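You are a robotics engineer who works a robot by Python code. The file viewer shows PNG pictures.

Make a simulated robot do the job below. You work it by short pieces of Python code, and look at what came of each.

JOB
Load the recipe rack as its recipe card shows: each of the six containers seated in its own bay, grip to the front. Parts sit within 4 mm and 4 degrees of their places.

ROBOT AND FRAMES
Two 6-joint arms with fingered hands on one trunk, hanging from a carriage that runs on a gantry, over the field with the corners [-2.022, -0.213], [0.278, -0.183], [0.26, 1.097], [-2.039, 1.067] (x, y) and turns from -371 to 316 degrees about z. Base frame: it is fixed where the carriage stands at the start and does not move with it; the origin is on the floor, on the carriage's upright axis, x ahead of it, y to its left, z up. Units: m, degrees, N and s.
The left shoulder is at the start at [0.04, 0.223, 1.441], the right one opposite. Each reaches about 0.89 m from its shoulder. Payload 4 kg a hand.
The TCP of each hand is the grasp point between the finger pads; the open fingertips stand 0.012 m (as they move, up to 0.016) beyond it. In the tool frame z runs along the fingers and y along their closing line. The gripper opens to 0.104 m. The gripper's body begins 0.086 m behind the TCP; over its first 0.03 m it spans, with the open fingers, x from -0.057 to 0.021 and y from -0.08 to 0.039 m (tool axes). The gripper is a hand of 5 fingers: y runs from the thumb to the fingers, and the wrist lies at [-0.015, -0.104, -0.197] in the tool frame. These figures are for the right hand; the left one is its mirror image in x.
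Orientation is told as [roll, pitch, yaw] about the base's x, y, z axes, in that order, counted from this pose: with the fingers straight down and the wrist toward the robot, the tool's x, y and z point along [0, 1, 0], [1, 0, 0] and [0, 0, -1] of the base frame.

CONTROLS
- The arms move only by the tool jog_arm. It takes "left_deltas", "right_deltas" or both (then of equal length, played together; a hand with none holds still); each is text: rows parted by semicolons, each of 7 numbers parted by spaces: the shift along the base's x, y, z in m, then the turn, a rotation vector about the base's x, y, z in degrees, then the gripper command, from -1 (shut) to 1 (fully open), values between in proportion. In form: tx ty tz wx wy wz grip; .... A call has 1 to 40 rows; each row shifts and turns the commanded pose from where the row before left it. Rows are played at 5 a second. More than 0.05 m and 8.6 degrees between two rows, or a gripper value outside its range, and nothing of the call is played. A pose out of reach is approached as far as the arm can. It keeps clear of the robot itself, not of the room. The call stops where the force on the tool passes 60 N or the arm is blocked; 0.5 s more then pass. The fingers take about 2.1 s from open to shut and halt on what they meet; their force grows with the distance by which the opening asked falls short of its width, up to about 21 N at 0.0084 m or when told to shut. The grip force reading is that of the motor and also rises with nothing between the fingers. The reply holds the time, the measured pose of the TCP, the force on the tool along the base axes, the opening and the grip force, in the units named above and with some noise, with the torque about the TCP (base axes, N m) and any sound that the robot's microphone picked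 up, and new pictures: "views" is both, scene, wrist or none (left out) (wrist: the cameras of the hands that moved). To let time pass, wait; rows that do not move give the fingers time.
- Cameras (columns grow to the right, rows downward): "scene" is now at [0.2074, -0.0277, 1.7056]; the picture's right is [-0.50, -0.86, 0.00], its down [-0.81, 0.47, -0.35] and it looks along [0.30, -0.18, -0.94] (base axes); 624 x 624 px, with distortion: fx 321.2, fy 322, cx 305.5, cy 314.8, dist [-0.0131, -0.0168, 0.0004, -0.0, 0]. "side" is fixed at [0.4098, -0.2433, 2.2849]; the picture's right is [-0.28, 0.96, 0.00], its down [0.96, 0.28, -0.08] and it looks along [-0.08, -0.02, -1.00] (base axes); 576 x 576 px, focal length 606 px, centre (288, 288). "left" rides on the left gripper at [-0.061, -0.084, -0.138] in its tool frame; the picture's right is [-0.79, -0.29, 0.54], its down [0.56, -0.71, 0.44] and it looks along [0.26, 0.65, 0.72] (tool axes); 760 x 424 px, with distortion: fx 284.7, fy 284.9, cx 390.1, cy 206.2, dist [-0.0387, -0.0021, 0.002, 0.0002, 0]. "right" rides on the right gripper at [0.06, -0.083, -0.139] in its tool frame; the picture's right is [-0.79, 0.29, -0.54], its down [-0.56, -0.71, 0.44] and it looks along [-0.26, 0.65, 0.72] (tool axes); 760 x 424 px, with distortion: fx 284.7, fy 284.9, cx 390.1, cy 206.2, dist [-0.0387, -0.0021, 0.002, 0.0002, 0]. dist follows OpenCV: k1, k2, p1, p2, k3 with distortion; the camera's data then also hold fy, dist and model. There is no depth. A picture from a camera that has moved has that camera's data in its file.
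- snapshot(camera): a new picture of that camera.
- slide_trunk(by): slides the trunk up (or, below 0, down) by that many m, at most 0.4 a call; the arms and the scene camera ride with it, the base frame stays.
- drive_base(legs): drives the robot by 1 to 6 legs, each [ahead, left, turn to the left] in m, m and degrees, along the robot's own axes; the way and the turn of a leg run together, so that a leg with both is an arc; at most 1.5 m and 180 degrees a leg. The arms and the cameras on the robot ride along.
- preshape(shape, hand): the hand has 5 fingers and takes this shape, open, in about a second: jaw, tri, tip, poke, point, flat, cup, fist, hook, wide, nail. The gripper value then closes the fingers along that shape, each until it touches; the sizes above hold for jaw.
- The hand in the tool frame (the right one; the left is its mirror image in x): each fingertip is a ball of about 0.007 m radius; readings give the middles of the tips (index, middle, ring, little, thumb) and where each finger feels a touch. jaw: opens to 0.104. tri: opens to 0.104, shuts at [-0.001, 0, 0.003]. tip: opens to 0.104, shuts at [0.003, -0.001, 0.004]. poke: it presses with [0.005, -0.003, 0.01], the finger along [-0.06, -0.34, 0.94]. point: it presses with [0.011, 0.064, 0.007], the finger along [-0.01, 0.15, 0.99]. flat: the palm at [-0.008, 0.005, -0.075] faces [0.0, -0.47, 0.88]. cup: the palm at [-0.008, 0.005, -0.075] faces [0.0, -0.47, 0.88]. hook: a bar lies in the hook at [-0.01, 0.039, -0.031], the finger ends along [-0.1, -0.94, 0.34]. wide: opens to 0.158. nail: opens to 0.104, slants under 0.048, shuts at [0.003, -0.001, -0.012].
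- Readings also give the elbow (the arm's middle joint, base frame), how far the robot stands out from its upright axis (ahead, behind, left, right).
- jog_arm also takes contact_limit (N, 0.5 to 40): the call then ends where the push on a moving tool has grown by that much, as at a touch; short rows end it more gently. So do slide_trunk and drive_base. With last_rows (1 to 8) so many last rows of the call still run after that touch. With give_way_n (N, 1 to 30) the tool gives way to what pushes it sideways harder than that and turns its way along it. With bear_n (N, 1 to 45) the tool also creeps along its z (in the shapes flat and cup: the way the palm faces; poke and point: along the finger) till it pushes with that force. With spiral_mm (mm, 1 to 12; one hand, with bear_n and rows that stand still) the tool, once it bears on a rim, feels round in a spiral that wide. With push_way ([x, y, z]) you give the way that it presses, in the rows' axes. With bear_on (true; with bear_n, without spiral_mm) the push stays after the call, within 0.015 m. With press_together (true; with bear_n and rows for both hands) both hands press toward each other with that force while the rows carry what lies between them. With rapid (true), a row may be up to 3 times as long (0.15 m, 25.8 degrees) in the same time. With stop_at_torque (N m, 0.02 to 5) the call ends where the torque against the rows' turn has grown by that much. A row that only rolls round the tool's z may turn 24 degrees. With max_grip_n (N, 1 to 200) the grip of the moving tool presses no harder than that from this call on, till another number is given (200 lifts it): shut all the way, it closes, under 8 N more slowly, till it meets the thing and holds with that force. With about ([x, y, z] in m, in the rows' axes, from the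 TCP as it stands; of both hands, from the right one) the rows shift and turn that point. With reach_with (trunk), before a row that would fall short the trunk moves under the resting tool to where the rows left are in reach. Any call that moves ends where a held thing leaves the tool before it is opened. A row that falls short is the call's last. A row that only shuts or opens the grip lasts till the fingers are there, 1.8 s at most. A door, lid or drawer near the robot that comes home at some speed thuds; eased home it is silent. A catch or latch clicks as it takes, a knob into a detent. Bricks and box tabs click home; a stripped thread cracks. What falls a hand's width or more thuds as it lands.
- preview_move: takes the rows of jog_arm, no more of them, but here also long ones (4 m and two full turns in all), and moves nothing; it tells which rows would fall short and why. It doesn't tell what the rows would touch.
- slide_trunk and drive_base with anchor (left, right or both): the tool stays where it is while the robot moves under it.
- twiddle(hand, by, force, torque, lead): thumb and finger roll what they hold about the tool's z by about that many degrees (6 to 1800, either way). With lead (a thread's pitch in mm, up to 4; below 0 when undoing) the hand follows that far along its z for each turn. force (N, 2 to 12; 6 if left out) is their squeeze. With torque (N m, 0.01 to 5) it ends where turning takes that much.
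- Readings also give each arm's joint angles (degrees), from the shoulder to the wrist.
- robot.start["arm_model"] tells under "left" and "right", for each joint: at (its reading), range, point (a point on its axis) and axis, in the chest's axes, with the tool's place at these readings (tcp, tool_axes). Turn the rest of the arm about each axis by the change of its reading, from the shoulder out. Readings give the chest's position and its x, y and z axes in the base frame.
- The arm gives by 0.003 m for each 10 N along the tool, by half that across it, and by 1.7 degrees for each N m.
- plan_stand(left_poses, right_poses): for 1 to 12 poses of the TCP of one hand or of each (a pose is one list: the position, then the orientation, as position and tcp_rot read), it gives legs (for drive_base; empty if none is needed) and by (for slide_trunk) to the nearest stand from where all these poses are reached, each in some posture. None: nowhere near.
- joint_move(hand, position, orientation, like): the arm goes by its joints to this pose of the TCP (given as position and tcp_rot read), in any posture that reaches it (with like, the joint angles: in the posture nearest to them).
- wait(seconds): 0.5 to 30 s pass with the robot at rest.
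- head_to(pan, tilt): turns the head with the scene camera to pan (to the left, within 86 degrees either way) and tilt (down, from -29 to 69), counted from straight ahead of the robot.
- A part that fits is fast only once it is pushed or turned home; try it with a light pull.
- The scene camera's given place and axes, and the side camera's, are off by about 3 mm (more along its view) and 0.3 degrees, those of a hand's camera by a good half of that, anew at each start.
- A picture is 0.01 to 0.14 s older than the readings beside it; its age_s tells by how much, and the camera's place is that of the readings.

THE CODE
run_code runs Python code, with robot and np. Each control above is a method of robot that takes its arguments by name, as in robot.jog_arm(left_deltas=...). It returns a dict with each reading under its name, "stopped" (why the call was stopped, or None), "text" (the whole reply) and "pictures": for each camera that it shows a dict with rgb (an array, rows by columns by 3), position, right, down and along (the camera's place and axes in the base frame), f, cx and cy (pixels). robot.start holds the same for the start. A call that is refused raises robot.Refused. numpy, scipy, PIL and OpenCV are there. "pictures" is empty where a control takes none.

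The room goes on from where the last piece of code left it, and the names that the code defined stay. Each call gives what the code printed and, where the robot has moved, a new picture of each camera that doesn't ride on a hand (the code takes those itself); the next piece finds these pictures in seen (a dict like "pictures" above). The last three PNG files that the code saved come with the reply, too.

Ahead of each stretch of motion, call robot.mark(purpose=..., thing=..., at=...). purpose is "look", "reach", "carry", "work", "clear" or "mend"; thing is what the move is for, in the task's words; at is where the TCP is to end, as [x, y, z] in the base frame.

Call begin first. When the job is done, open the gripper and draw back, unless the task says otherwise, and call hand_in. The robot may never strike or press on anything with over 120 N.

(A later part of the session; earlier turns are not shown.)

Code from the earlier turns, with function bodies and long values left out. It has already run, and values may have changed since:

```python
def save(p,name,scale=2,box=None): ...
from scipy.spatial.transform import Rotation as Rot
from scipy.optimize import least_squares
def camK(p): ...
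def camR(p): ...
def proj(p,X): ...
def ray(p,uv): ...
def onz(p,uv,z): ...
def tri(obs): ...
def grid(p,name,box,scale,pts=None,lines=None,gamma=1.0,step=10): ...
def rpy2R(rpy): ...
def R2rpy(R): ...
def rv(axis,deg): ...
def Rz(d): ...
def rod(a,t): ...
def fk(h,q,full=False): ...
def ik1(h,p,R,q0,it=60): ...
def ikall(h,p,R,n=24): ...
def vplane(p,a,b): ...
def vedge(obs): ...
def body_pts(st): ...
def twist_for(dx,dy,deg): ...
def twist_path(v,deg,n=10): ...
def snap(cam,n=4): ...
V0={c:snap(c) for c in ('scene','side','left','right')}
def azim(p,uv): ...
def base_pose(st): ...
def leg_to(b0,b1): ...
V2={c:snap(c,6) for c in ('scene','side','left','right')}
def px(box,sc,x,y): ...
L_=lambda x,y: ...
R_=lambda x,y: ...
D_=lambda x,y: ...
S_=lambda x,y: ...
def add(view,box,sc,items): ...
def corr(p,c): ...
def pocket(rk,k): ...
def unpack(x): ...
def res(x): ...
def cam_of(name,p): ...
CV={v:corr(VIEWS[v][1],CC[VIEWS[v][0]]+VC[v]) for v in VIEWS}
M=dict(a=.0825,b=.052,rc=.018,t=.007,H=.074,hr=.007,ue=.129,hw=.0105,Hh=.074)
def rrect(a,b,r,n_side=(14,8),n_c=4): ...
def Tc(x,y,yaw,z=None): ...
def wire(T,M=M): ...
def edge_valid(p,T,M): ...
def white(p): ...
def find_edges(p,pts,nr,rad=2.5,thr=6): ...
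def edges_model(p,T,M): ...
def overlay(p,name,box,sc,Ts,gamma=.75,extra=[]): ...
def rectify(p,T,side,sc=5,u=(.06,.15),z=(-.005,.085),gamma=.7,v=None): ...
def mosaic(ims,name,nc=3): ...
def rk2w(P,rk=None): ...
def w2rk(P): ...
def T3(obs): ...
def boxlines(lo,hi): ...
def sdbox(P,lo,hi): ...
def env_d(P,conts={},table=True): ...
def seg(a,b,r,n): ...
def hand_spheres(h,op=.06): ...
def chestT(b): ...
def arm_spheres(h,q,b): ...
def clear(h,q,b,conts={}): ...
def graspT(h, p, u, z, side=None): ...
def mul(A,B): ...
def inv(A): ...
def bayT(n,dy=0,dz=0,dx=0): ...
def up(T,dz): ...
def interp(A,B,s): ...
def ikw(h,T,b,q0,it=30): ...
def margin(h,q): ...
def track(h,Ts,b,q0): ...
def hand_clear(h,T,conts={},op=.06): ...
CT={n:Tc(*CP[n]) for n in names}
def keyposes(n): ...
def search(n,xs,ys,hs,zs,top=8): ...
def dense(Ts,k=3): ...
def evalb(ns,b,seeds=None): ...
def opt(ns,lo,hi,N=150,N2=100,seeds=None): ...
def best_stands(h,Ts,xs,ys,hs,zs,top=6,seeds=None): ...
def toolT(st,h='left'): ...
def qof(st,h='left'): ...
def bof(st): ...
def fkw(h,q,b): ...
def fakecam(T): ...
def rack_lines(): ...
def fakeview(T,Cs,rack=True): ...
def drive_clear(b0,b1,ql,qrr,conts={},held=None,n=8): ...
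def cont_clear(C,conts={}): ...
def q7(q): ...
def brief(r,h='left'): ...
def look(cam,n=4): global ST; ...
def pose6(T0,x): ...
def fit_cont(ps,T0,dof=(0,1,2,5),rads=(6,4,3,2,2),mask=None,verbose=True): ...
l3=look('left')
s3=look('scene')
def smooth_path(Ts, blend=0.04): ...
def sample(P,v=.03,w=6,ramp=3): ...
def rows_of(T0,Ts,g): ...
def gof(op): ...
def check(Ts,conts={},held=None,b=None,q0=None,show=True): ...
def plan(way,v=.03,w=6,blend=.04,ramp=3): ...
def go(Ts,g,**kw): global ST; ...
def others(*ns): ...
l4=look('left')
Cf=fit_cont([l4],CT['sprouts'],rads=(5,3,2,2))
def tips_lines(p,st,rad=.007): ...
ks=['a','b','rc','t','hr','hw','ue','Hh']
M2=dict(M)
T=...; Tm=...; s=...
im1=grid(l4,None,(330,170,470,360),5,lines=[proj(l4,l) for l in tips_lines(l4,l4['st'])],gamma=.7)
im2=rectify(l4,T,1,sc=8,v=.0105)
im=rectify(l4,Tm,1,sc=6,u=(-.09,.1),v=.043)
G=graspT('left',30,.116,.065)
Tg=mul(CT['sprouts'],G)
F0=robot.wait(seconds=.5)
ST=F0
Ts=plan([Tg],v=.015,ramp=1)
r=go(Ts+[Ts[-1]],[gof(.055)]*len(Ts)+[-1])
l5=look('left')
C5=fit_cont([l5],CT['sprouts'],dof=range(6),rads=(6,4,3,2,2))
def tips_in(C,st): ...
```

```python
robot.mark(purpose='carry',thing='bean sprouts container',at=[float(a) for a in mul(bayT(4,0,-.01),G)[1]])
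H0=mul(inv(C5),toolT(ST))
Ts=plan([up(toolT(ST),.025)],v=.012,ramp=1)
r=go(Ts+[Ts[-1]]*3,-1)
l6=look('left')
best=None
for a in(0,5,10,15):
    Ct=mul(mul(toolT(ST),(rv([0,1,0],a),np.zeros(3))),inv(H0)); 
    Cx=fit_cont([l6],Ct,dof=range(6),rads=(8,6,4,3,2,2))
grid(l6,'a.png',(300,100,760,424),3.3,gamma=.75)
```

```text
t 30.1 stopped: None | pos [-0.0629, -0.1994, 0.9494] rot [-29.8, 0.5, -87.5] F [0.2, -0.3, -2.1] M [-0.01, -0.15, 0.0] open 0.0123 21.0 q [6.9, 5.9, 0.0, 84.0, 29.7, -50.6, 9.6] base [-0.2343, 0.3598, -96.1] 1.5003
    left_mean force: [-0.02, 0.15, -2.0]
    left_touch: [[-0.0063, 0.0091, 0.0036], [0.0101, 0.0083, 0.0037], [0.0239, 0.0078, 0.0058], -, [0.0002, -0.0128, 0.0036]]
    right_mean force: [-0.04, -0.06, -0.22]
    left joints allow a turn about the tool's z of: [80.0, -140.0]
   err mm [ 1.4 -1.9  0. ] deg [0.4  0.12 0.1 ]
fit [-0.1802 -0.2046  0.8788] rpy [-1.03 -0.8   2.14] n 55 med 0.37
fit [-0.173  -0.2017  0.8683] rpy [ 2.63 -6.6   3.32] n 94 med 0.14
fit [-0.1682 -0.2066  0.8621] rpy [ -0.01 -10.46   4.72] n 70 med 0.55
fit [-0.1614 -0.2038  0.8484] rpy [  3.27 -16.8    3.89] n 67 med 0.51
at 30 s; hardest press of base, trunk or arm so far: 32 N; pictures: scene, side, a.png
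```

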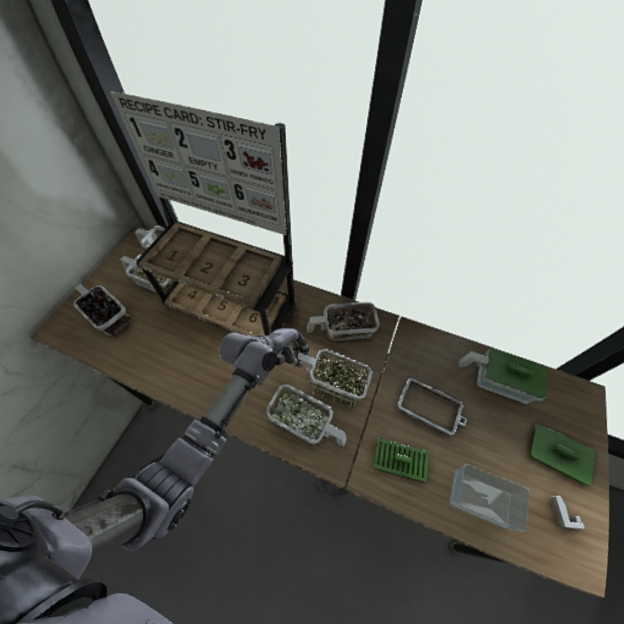

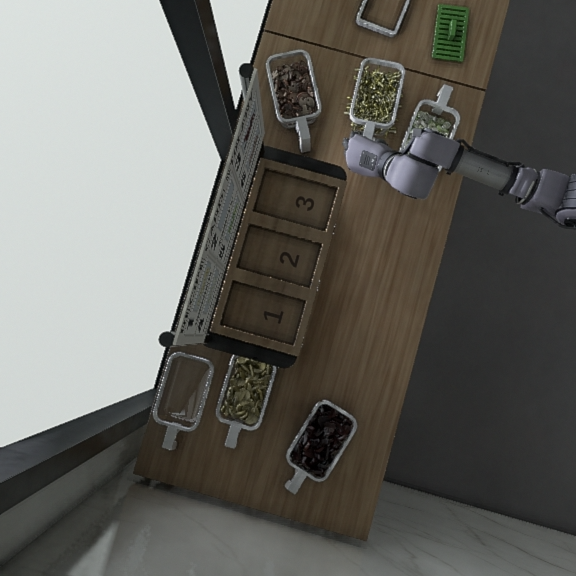

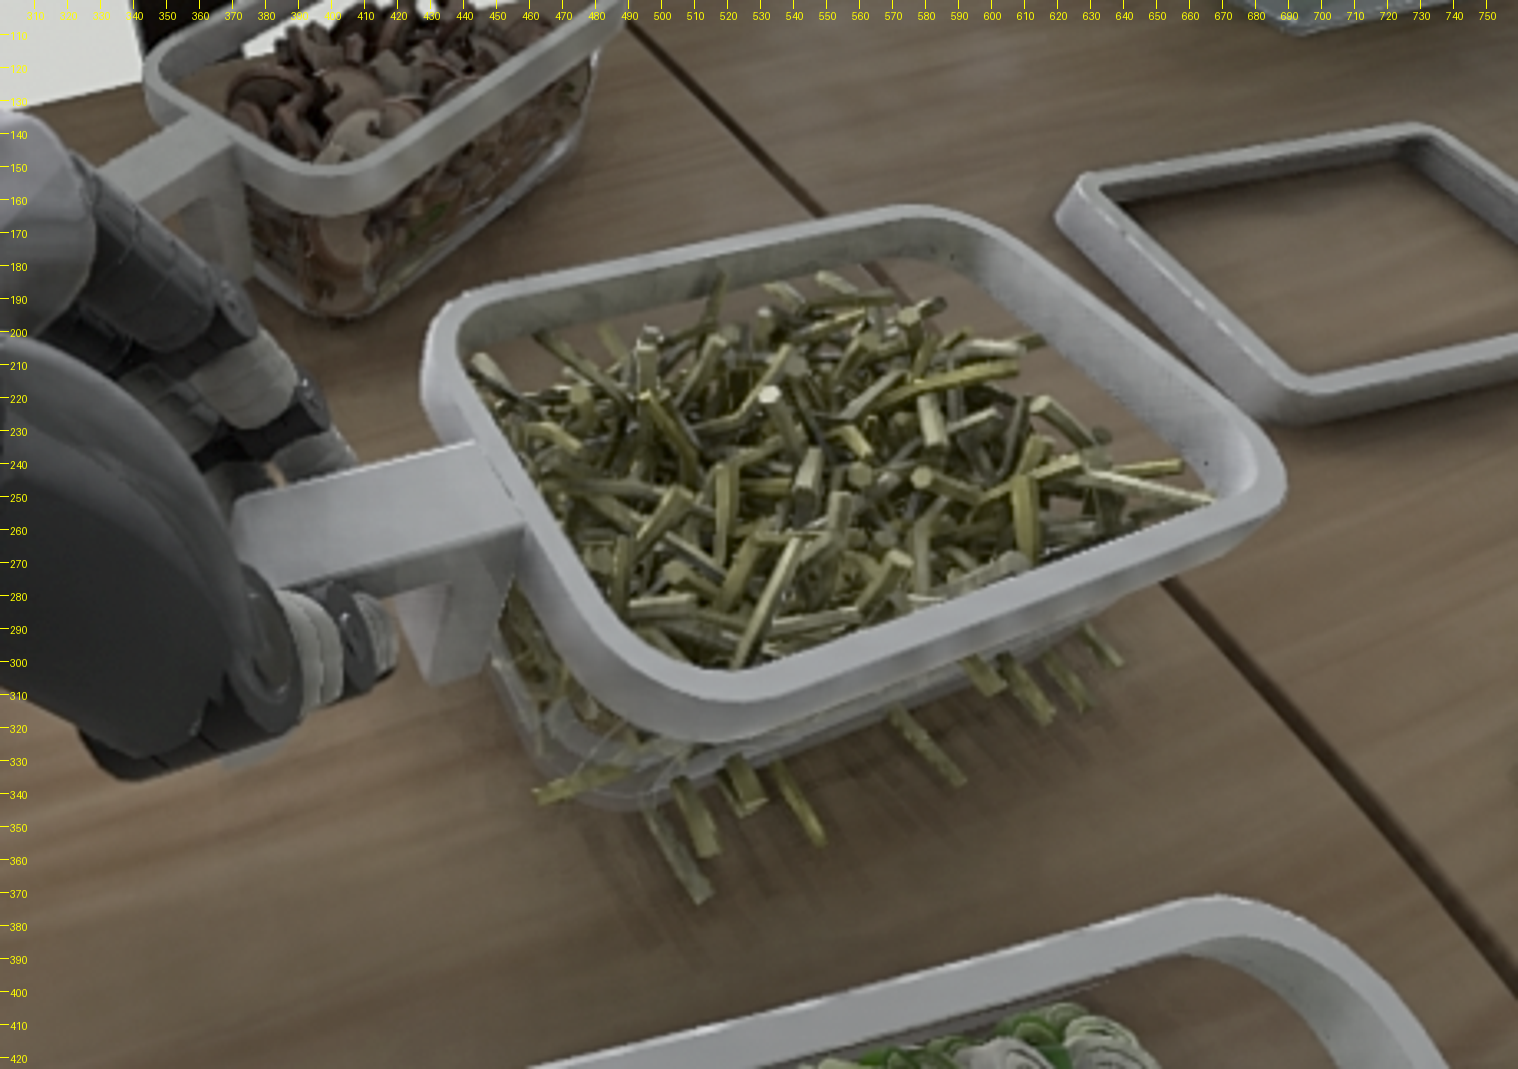

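```python
def fit_held(p,H,verbose=True,angs=(0,3,6,10,15,-3)):
    best=None; T=toolT(p['st'])
    for a in angs:
        Ct=mul(mul(T,(rv([0,1,0],a),np.zeros(3))),inv(H))
        C=fit_cont([p],Ct,dof=range(6),rads=(8,6,4,3,2,2),verbose=False)
        pts,nr=edges_model(p,C,M); e,ok=find_edges(p,pts,nr,2); ok&=edge_valid(p,C,M); d=np.abs(((pts-e)*nr).sum(1))
        sc=(ok&(d<.6)).sum()
        if best is None or sc>best[0]: best=(sc,C)
        if sc>=85: break
    C=best[1]; Hn=mul(inv(C),T)
    if verbose: print('held: score',best[0],'pos',C[1],'rpy',Rot.from_matrix(C[0]).as_euler('xyz',degrees=True).round(2),'tcp in cont',Hn[1]*1000,'slip deg',np.degrees(Rot.from_matrix(H[0]@Hn[0].T).as_rotvec()).round(2))
    return C,Hn
C6,H6=fit_held(l6,H0,angs=(5,))
Ts=plan([up(toolT(ST),.02)],v=.012,ramp=1)
r=go(Ts+[Ts[-1]]*3,-1)
l7=look('left')
C7,H7=fit_held(l7,H6); print(tips_in(C7,ST))
grid(l7,'a.png',(300,100,760,424),3.3,gamma=.75)
```

```text
held: score 87 pos [-0.173  -0.2017  0.8683] rpy [ 2.63 -6.6   3.32] tcp in cont [118.6348  -0.9316  68.0129] slip deg [ 2.4  -6.72  0.99]
t 31.3 stopped: None | pos [-0.0633, -0.1994, 0.9706] rot [-30.0, 0.2, -87.4] F [0.8, 0.2, -0.3] M [-0.07, 0.05, 0.04] open 0.0122 21.1 q [6.3, 6.2, 0.0, 88.1, 28.9, -53.6, 11.9] base [-0.2343, 0.3598, -96.1] 1.5003
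    left_mean force: [0.53, 0.2, -1.07]
    left_touch: [[-0.0049, 0.01, 0.0078], [0.0103, 0.0095, 0.0042], [0.0232, 0.0077, 0.0079], -, [0.0011, -0.0127, 0.0029]]
    right_mean force: [-0.39, 0.07, 0.27]
    left joints allow a turn about the tool's z of: [90.0, -140.0]
   err mm [-0.4  0.   1.2] deg [-0.31  0.19  0.1 ]
held: score 88 pos [-0.1677 -0.1995  0.8753] rpy [ 5.38 -9.67  4.26] tcp in cont [118.6133  -0.4136  76.7932] slip deg [ 3.16 -3.22  1.02]
[[110.1 -13.1  79.5]
 [123.2 -15.5  69.1]
 [138.6 -11.3  60.8]
 [160.6 -11.   57.8]
 [117.7  16.5  72.2]]
at 34 s; hardest press of base, trunk or arm so far: 32 N; pictures: scene, side, a.png
```

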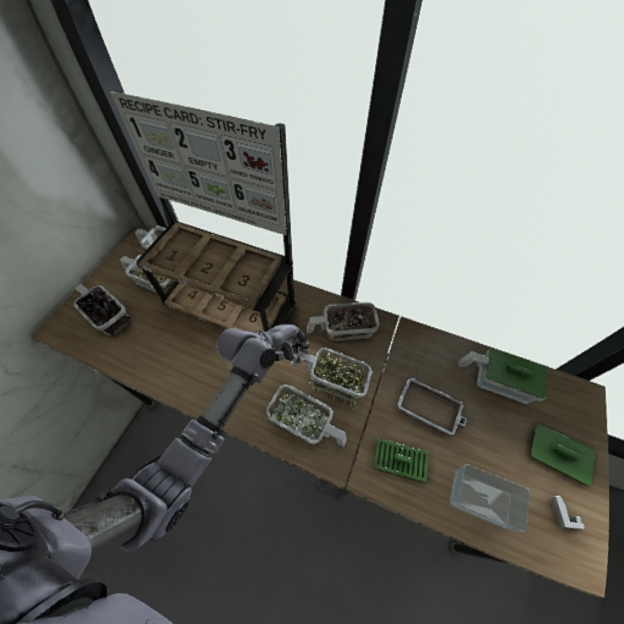

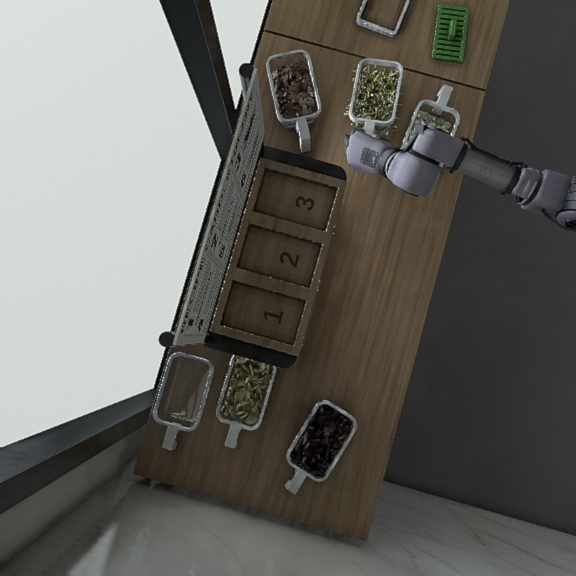

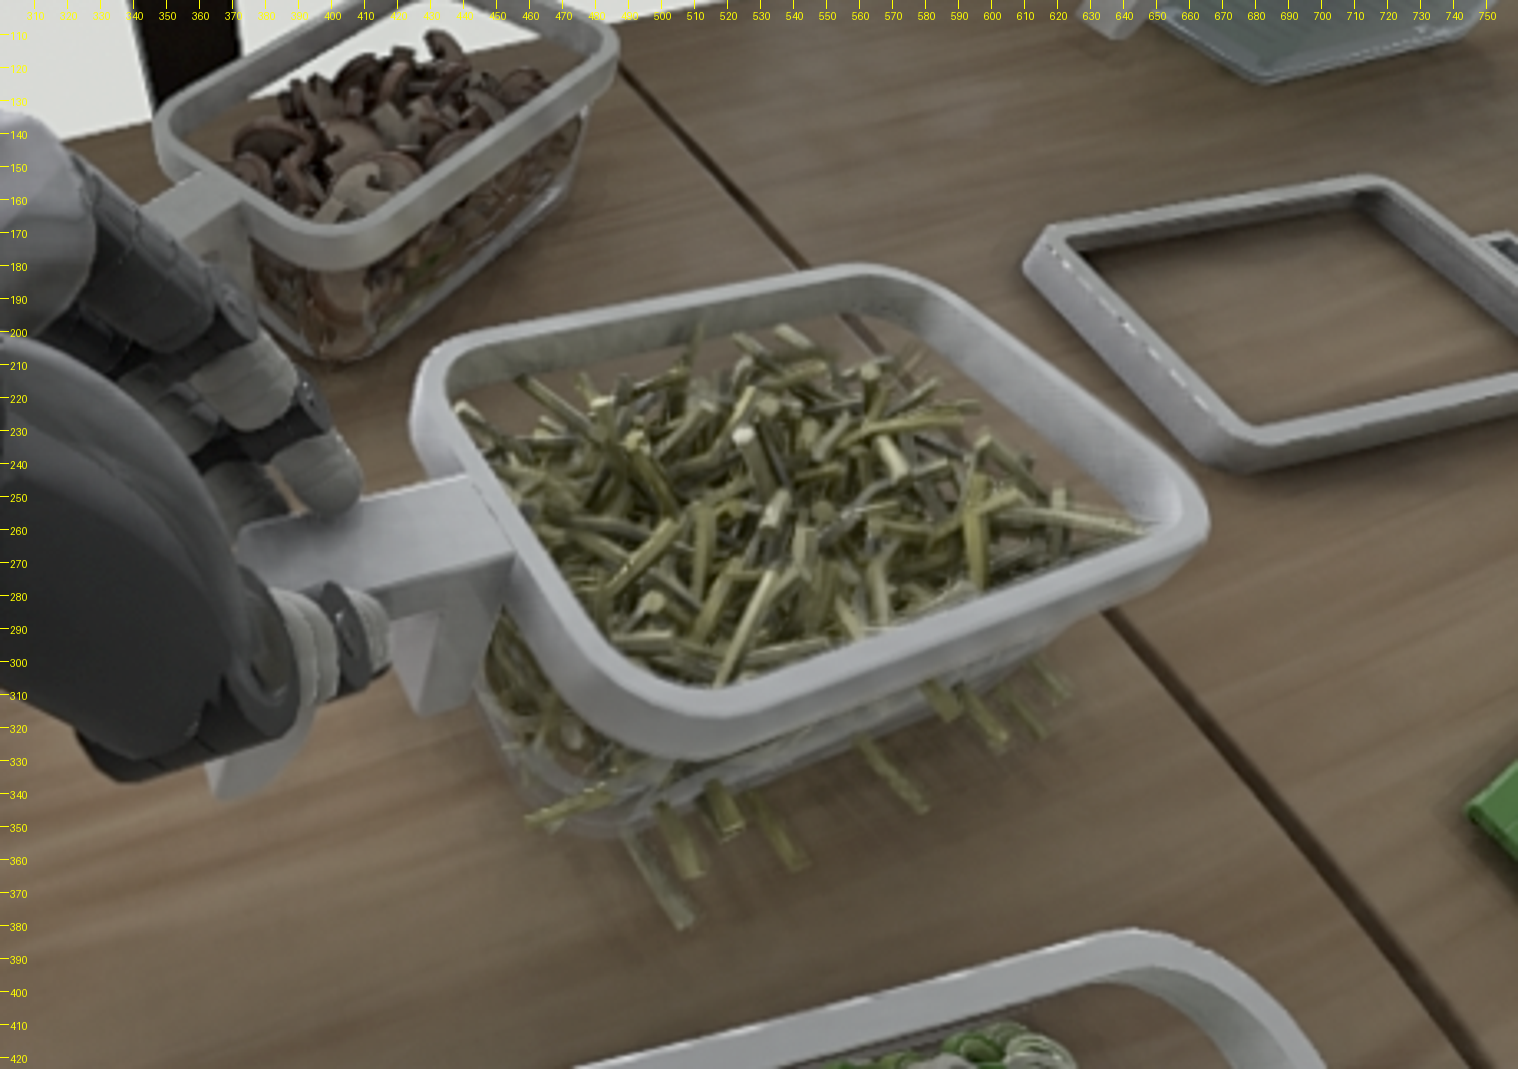

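```python
robot.mark(purpose='mend',thing='bean sprouts container, set down for a better hold',at=[-.063,-.198,.934])
r=robot.jog_arm(left_deltas='0 0 -0.01 0 0 0 -1; 0 0.001 -0.012 0 0 0 -1; 0 0 -0.009 0 0 0 -1; 0 0 -0.005 0 0 0 -1; 0 0 0 0 0 0 -1; 0 0 0 0 0 0 -1'); ST=r; brief(r)
l8=look('left')
grid(l8,'a.png',(300,100,760,424),3.3,gamma=.75)
print(ST['left_fingertips'])
```

```text
t 35.9 stopped: None | pos [-0.0614, -0.199, 0.9394] rot [-30.3, -0.1, -87.4] F [1.9, 4.8, 10.4] M [-0.22, 0.15, -0.02] open 0.0125 20.9 q [7.0, 6.2, 0.0, 81.7, 31.7, -48.2, 7.7] base [-0.2343, 0.3598, -96.1] 1.5003
    left_mean force: [2.76, 4.2, 11.7]
    left_touch: [[-0.0043, 0.0081, 0.0074], [0.0101, 0.0091, 0.0034], -, -, [0.0029, -0.0128, 0.0027]]
    right_mean force: [0.36, -0.28, -0.26]
    left joints allow a turn about the tool's z of: [70.0, -130.0]
[[-0.0063, 0.0087, 0.0016], [0.0097, 0.0141, 0.0038], [0.0265, 0.0054, -0.0002], [0.0452, 0.0075, -0.0116], [0.0032, -0.0178, 0.0023]]
at 38 s; hardest press of base, trunk or arm so far: 32 N; pictures: scene, side, a.png
```

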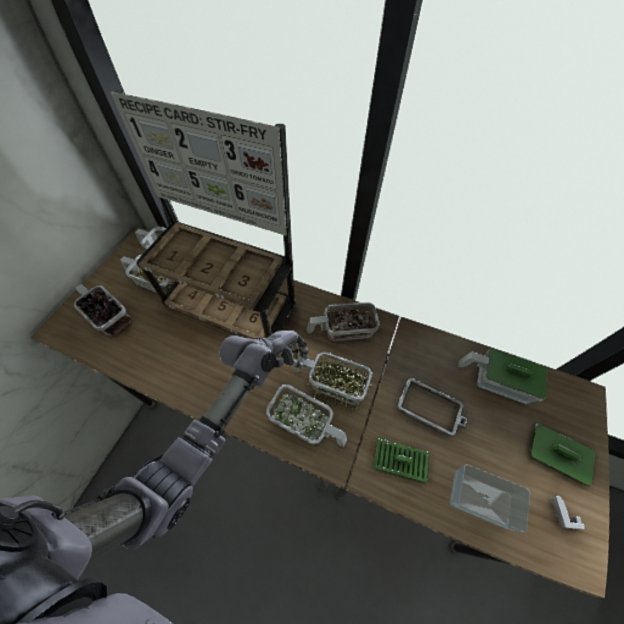

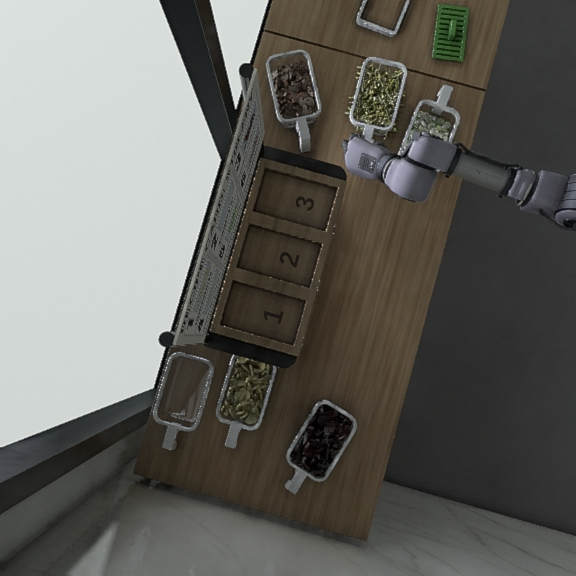

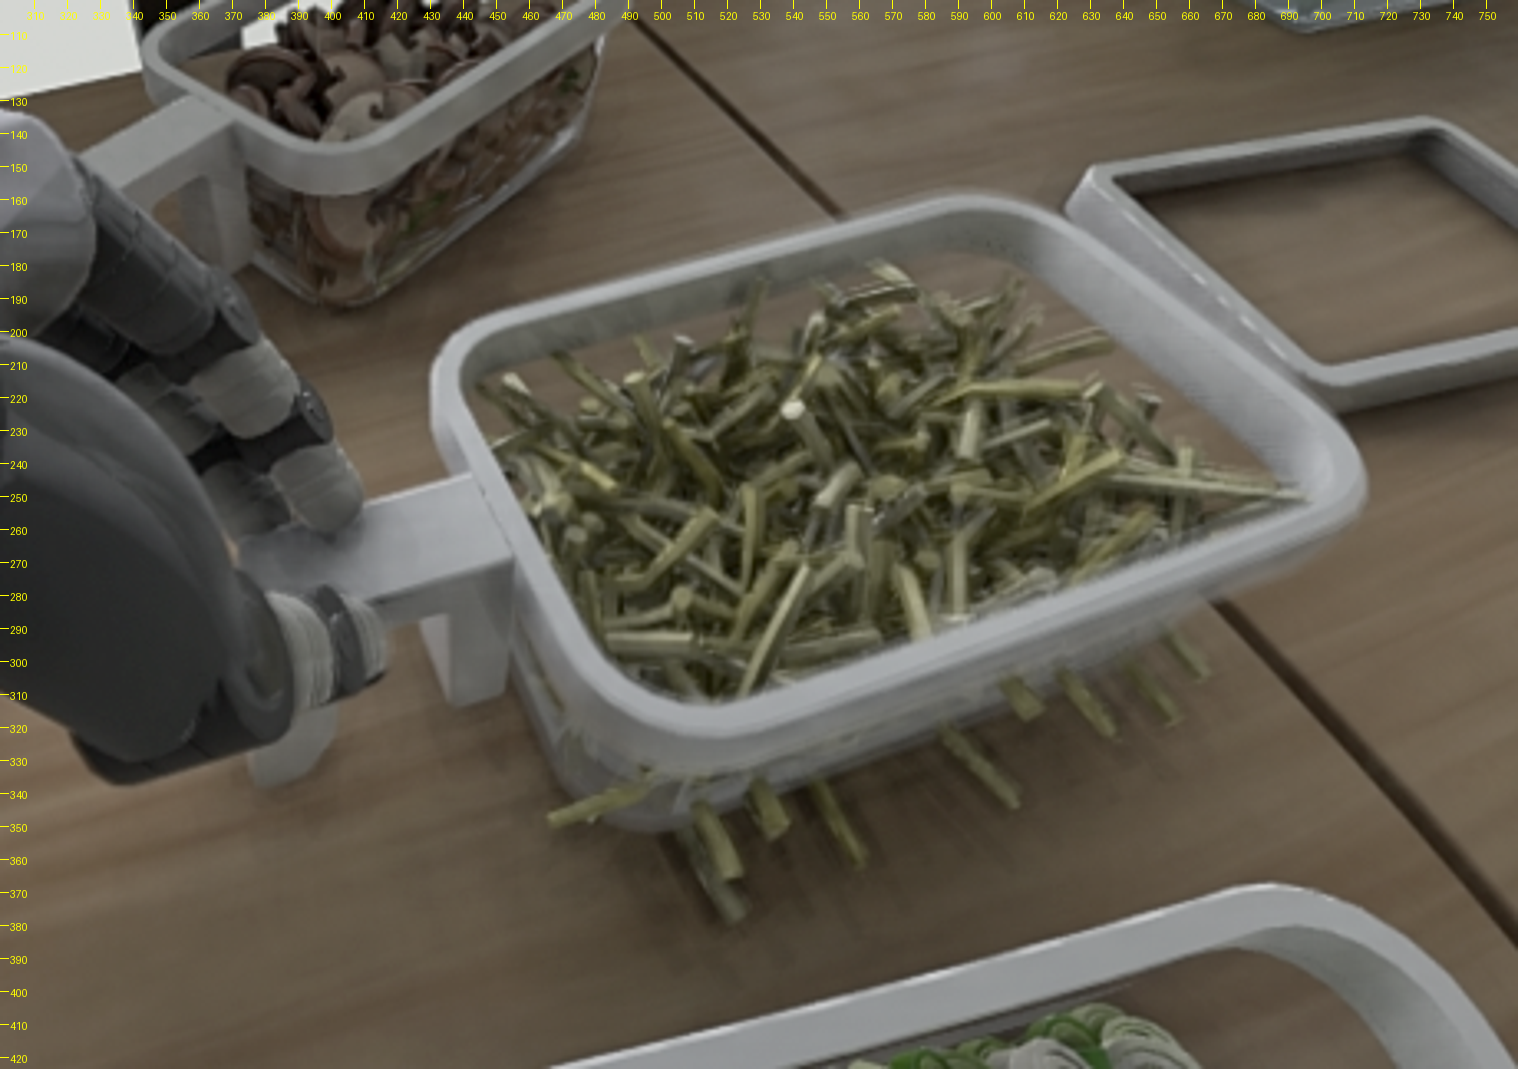

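```python
robot.mark(purpose='mend',thing='bean sprouts container, let go to grip anew',at=[-.062,-.199,.975])
g=gof(.06)
r=robot.jog_arm(left_deltas=f'0 0 0.003 0 0 0 {g}; 0 0 0 0 0 0 {g}; 0 0 0.012 0 0 0 {g}; 0 0 0.016 0 0 0 {g}; 0 0 0.012 0 0 0 {g}'); ST=r; brief(r)
l9=look('left'); s9=look('scene'); d9=look('side')
C9=fit_cont([l9],(CT['sprouts'][0],CT['sprouts'][1]+[-.003,0,0]),rads=(10,8,6,4,3,2,2))
overlay(l9,'a.png',(300,100,760,424),3,[C9])
def sph_lines(p,S):
    L=[]
    for c in S:
        d=c[:3]-p['position']; d/=np.linalg.norm(d); a=np.cross(d,[0,1,.1]); a/=np.linalg.norm(a); b=np.cross(d,a)
        L.append(proj(p,np.array([c[:3]+c[3]*(np.cos(x)*a+np.sin(x)*b) for x in np.linspace(0,2*np.pi,20)])))
    return L
def handS(st,h,op):
    T=toolT(st,h); H=hand_spheres(h,op); H[:,:3]=H[:,:3]@T[0].T+T[1]; return H
i1=grid(CV['d'],None,(370,20,576,180),3.5,gamma=.6)
i2=grid(s3,None,(220,260,330,360),6.5,gamma=.6)
i3=grid(s3,None,(220,260,330,360),6.5,gamma=.6,lines=sph_lines(s3,handS(s3['st'],'left',.104)))
d0=cam_of('side',V0['side'])
i4=grid(d0,None,(55,200,205,370),4.5,gamma=.6,lines=sph_lines(d0,handS(robot.start,'right',.104)))
mosaic([i1,i4,i2,i3],'b.png',2)
```

```text
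t 40.6 stopped: None | pos [-0.063, -0.1981, 0.977] rot [-29.9, 0.0, -87.6] F [0.9, 0.1, 0.0] M [0.02, 0.01, 0.02] open 0.0501 0.0 q [5.9, 6.3, 0.0, 89.9, 28.4, -54.5, 12.4] base [-0.2343, 0.3598, -96.1] 1.5003
    left joints allow a turn about the tool's z of: [90.0, -150.0]
fit [-0.1772 -0.1965  0.8574] rpy [0.   0.   1.72] n 95 med 0.15
at 47 s; hardest press of base, trunk or arm so far: 32 N; pictures: scene, side, a.png, b.png
```

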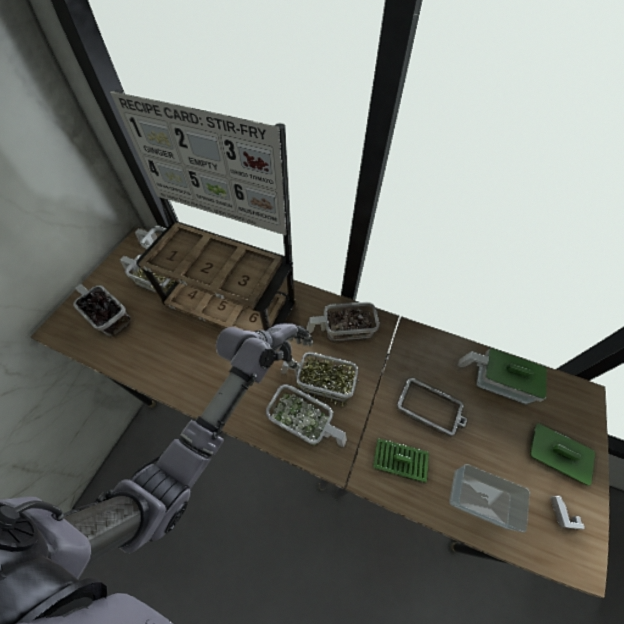

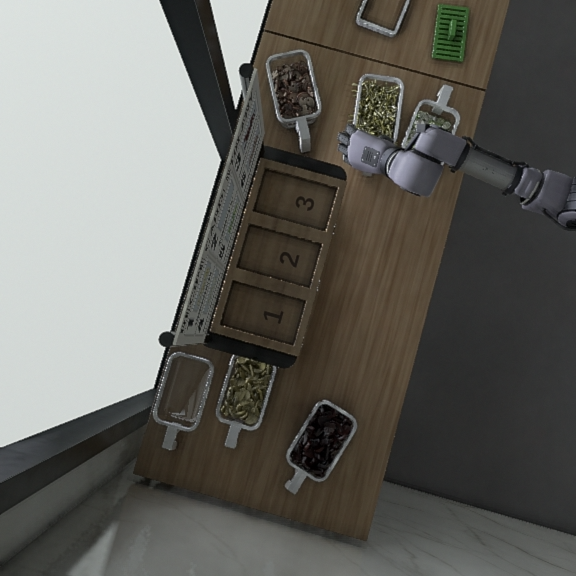

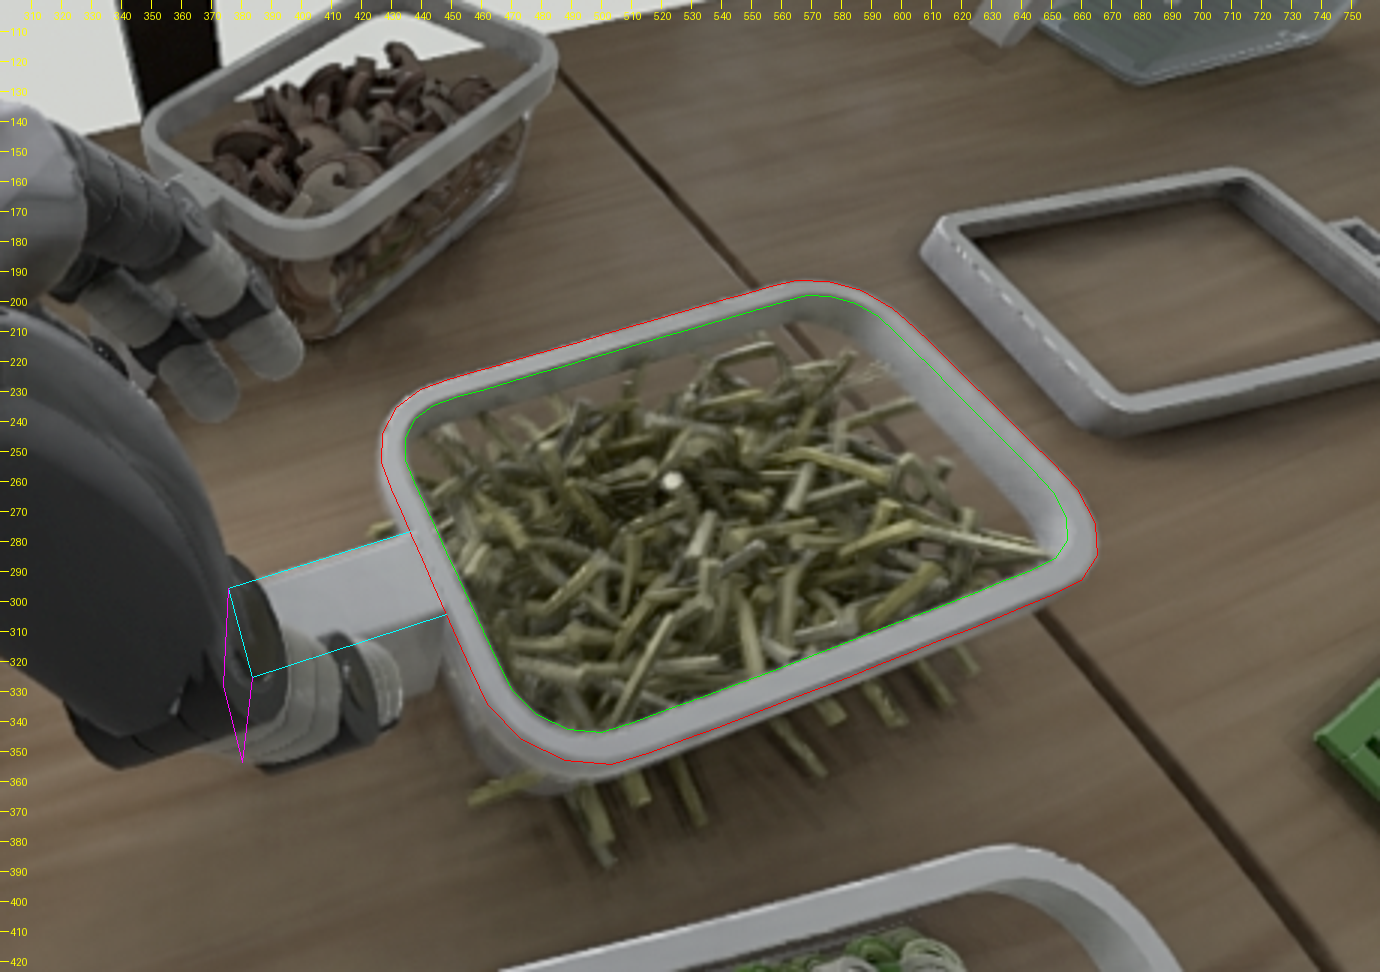

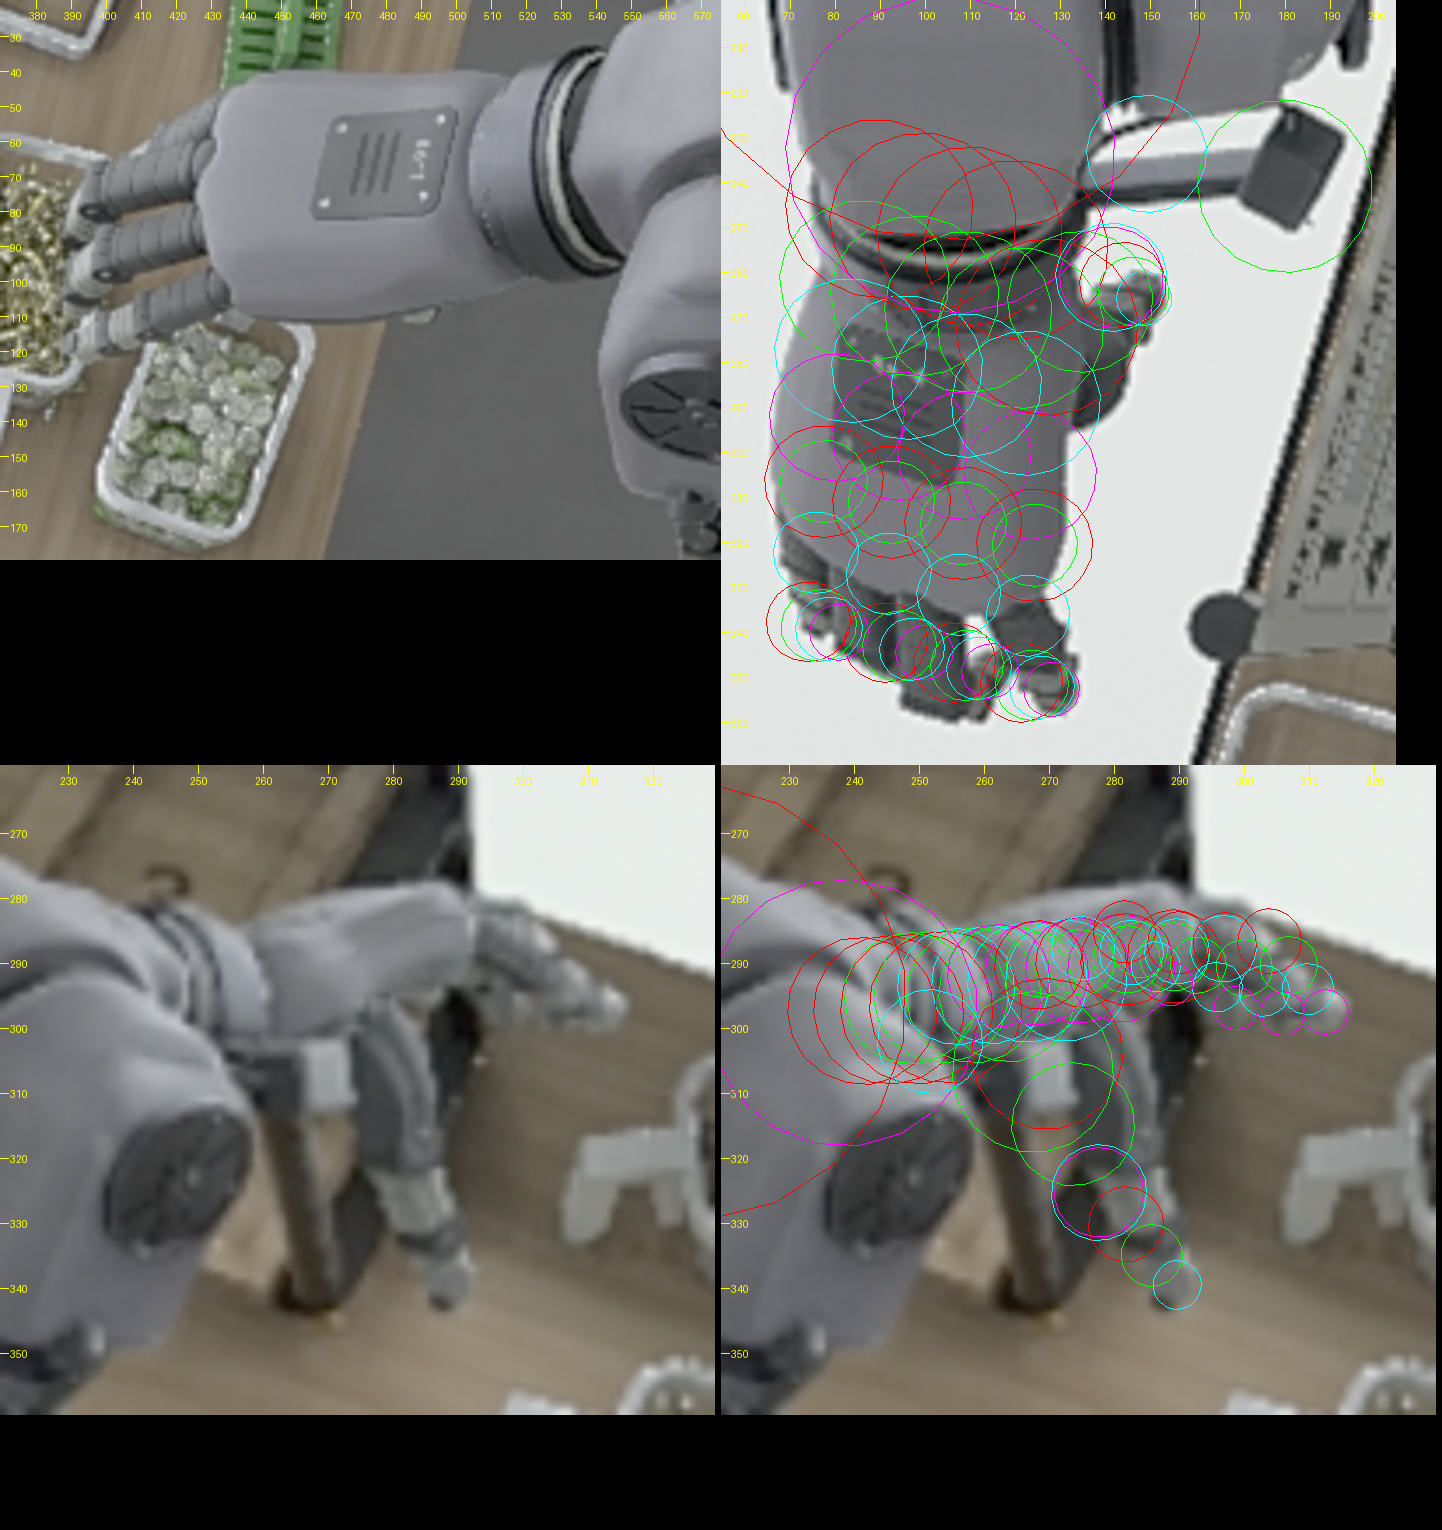

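```python
seq=[]
for i in range(3):
    a=robot.snapshot(camera='left'); seq.append(a); print(a['t'],a['left_contact_force'],a.get('left_touch'),a['left_opening'])
mosaic([grid(l9,None,(300,100,760,424),1.6,gamma=.75,step=0)]+[grid(a['pictures']['left'],None,(300,100,760,424),1.6,gamma=.75,step=0) for a in seq],'a.png',2)
print(l9['st']['t'],s9['st']['t'],d9['st']['t'])
mosaic([grid(p,None,(330,40,470,180),4,gamma=.75) for p in (V2['side'],d9,seen['side'])],'b.png',3)
```

```text
Traceback (most recent call last):
  File "code35", line 4, in <module>
    a=robot.snapshot(camera='left'); seq.append(a); print(a['t'],a['left_contact_force'],a.get('left_touch'),a['left_opening'])
                                                          ~^^^^^
KeyError: 't'
at 51 s; hardest press of base, trunk or arm so far: 32 N; pictures: none, as the robot has not moved
```

```python
seq=[robot.snapshot(camera='left')['pictures']['left'] for i in range(3)]
dn=robot.snapshot(camera='side')['pictures']['side']
mosaic([grid(p,None,(300,100,760,424),1.6,gamma=.75,step=0) for p in [l9]+seq],'a.png',2)
mosaic([grid(p,None,(330,40,470,180),3.5,gamma=.75) for p in (V2['side'],d9,seen['side'],dn)],'b.png',2)
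```

```text
at 54 s; hardest press of base, trunk or arm so far: 32 N; pictures: a.png, b.png
```

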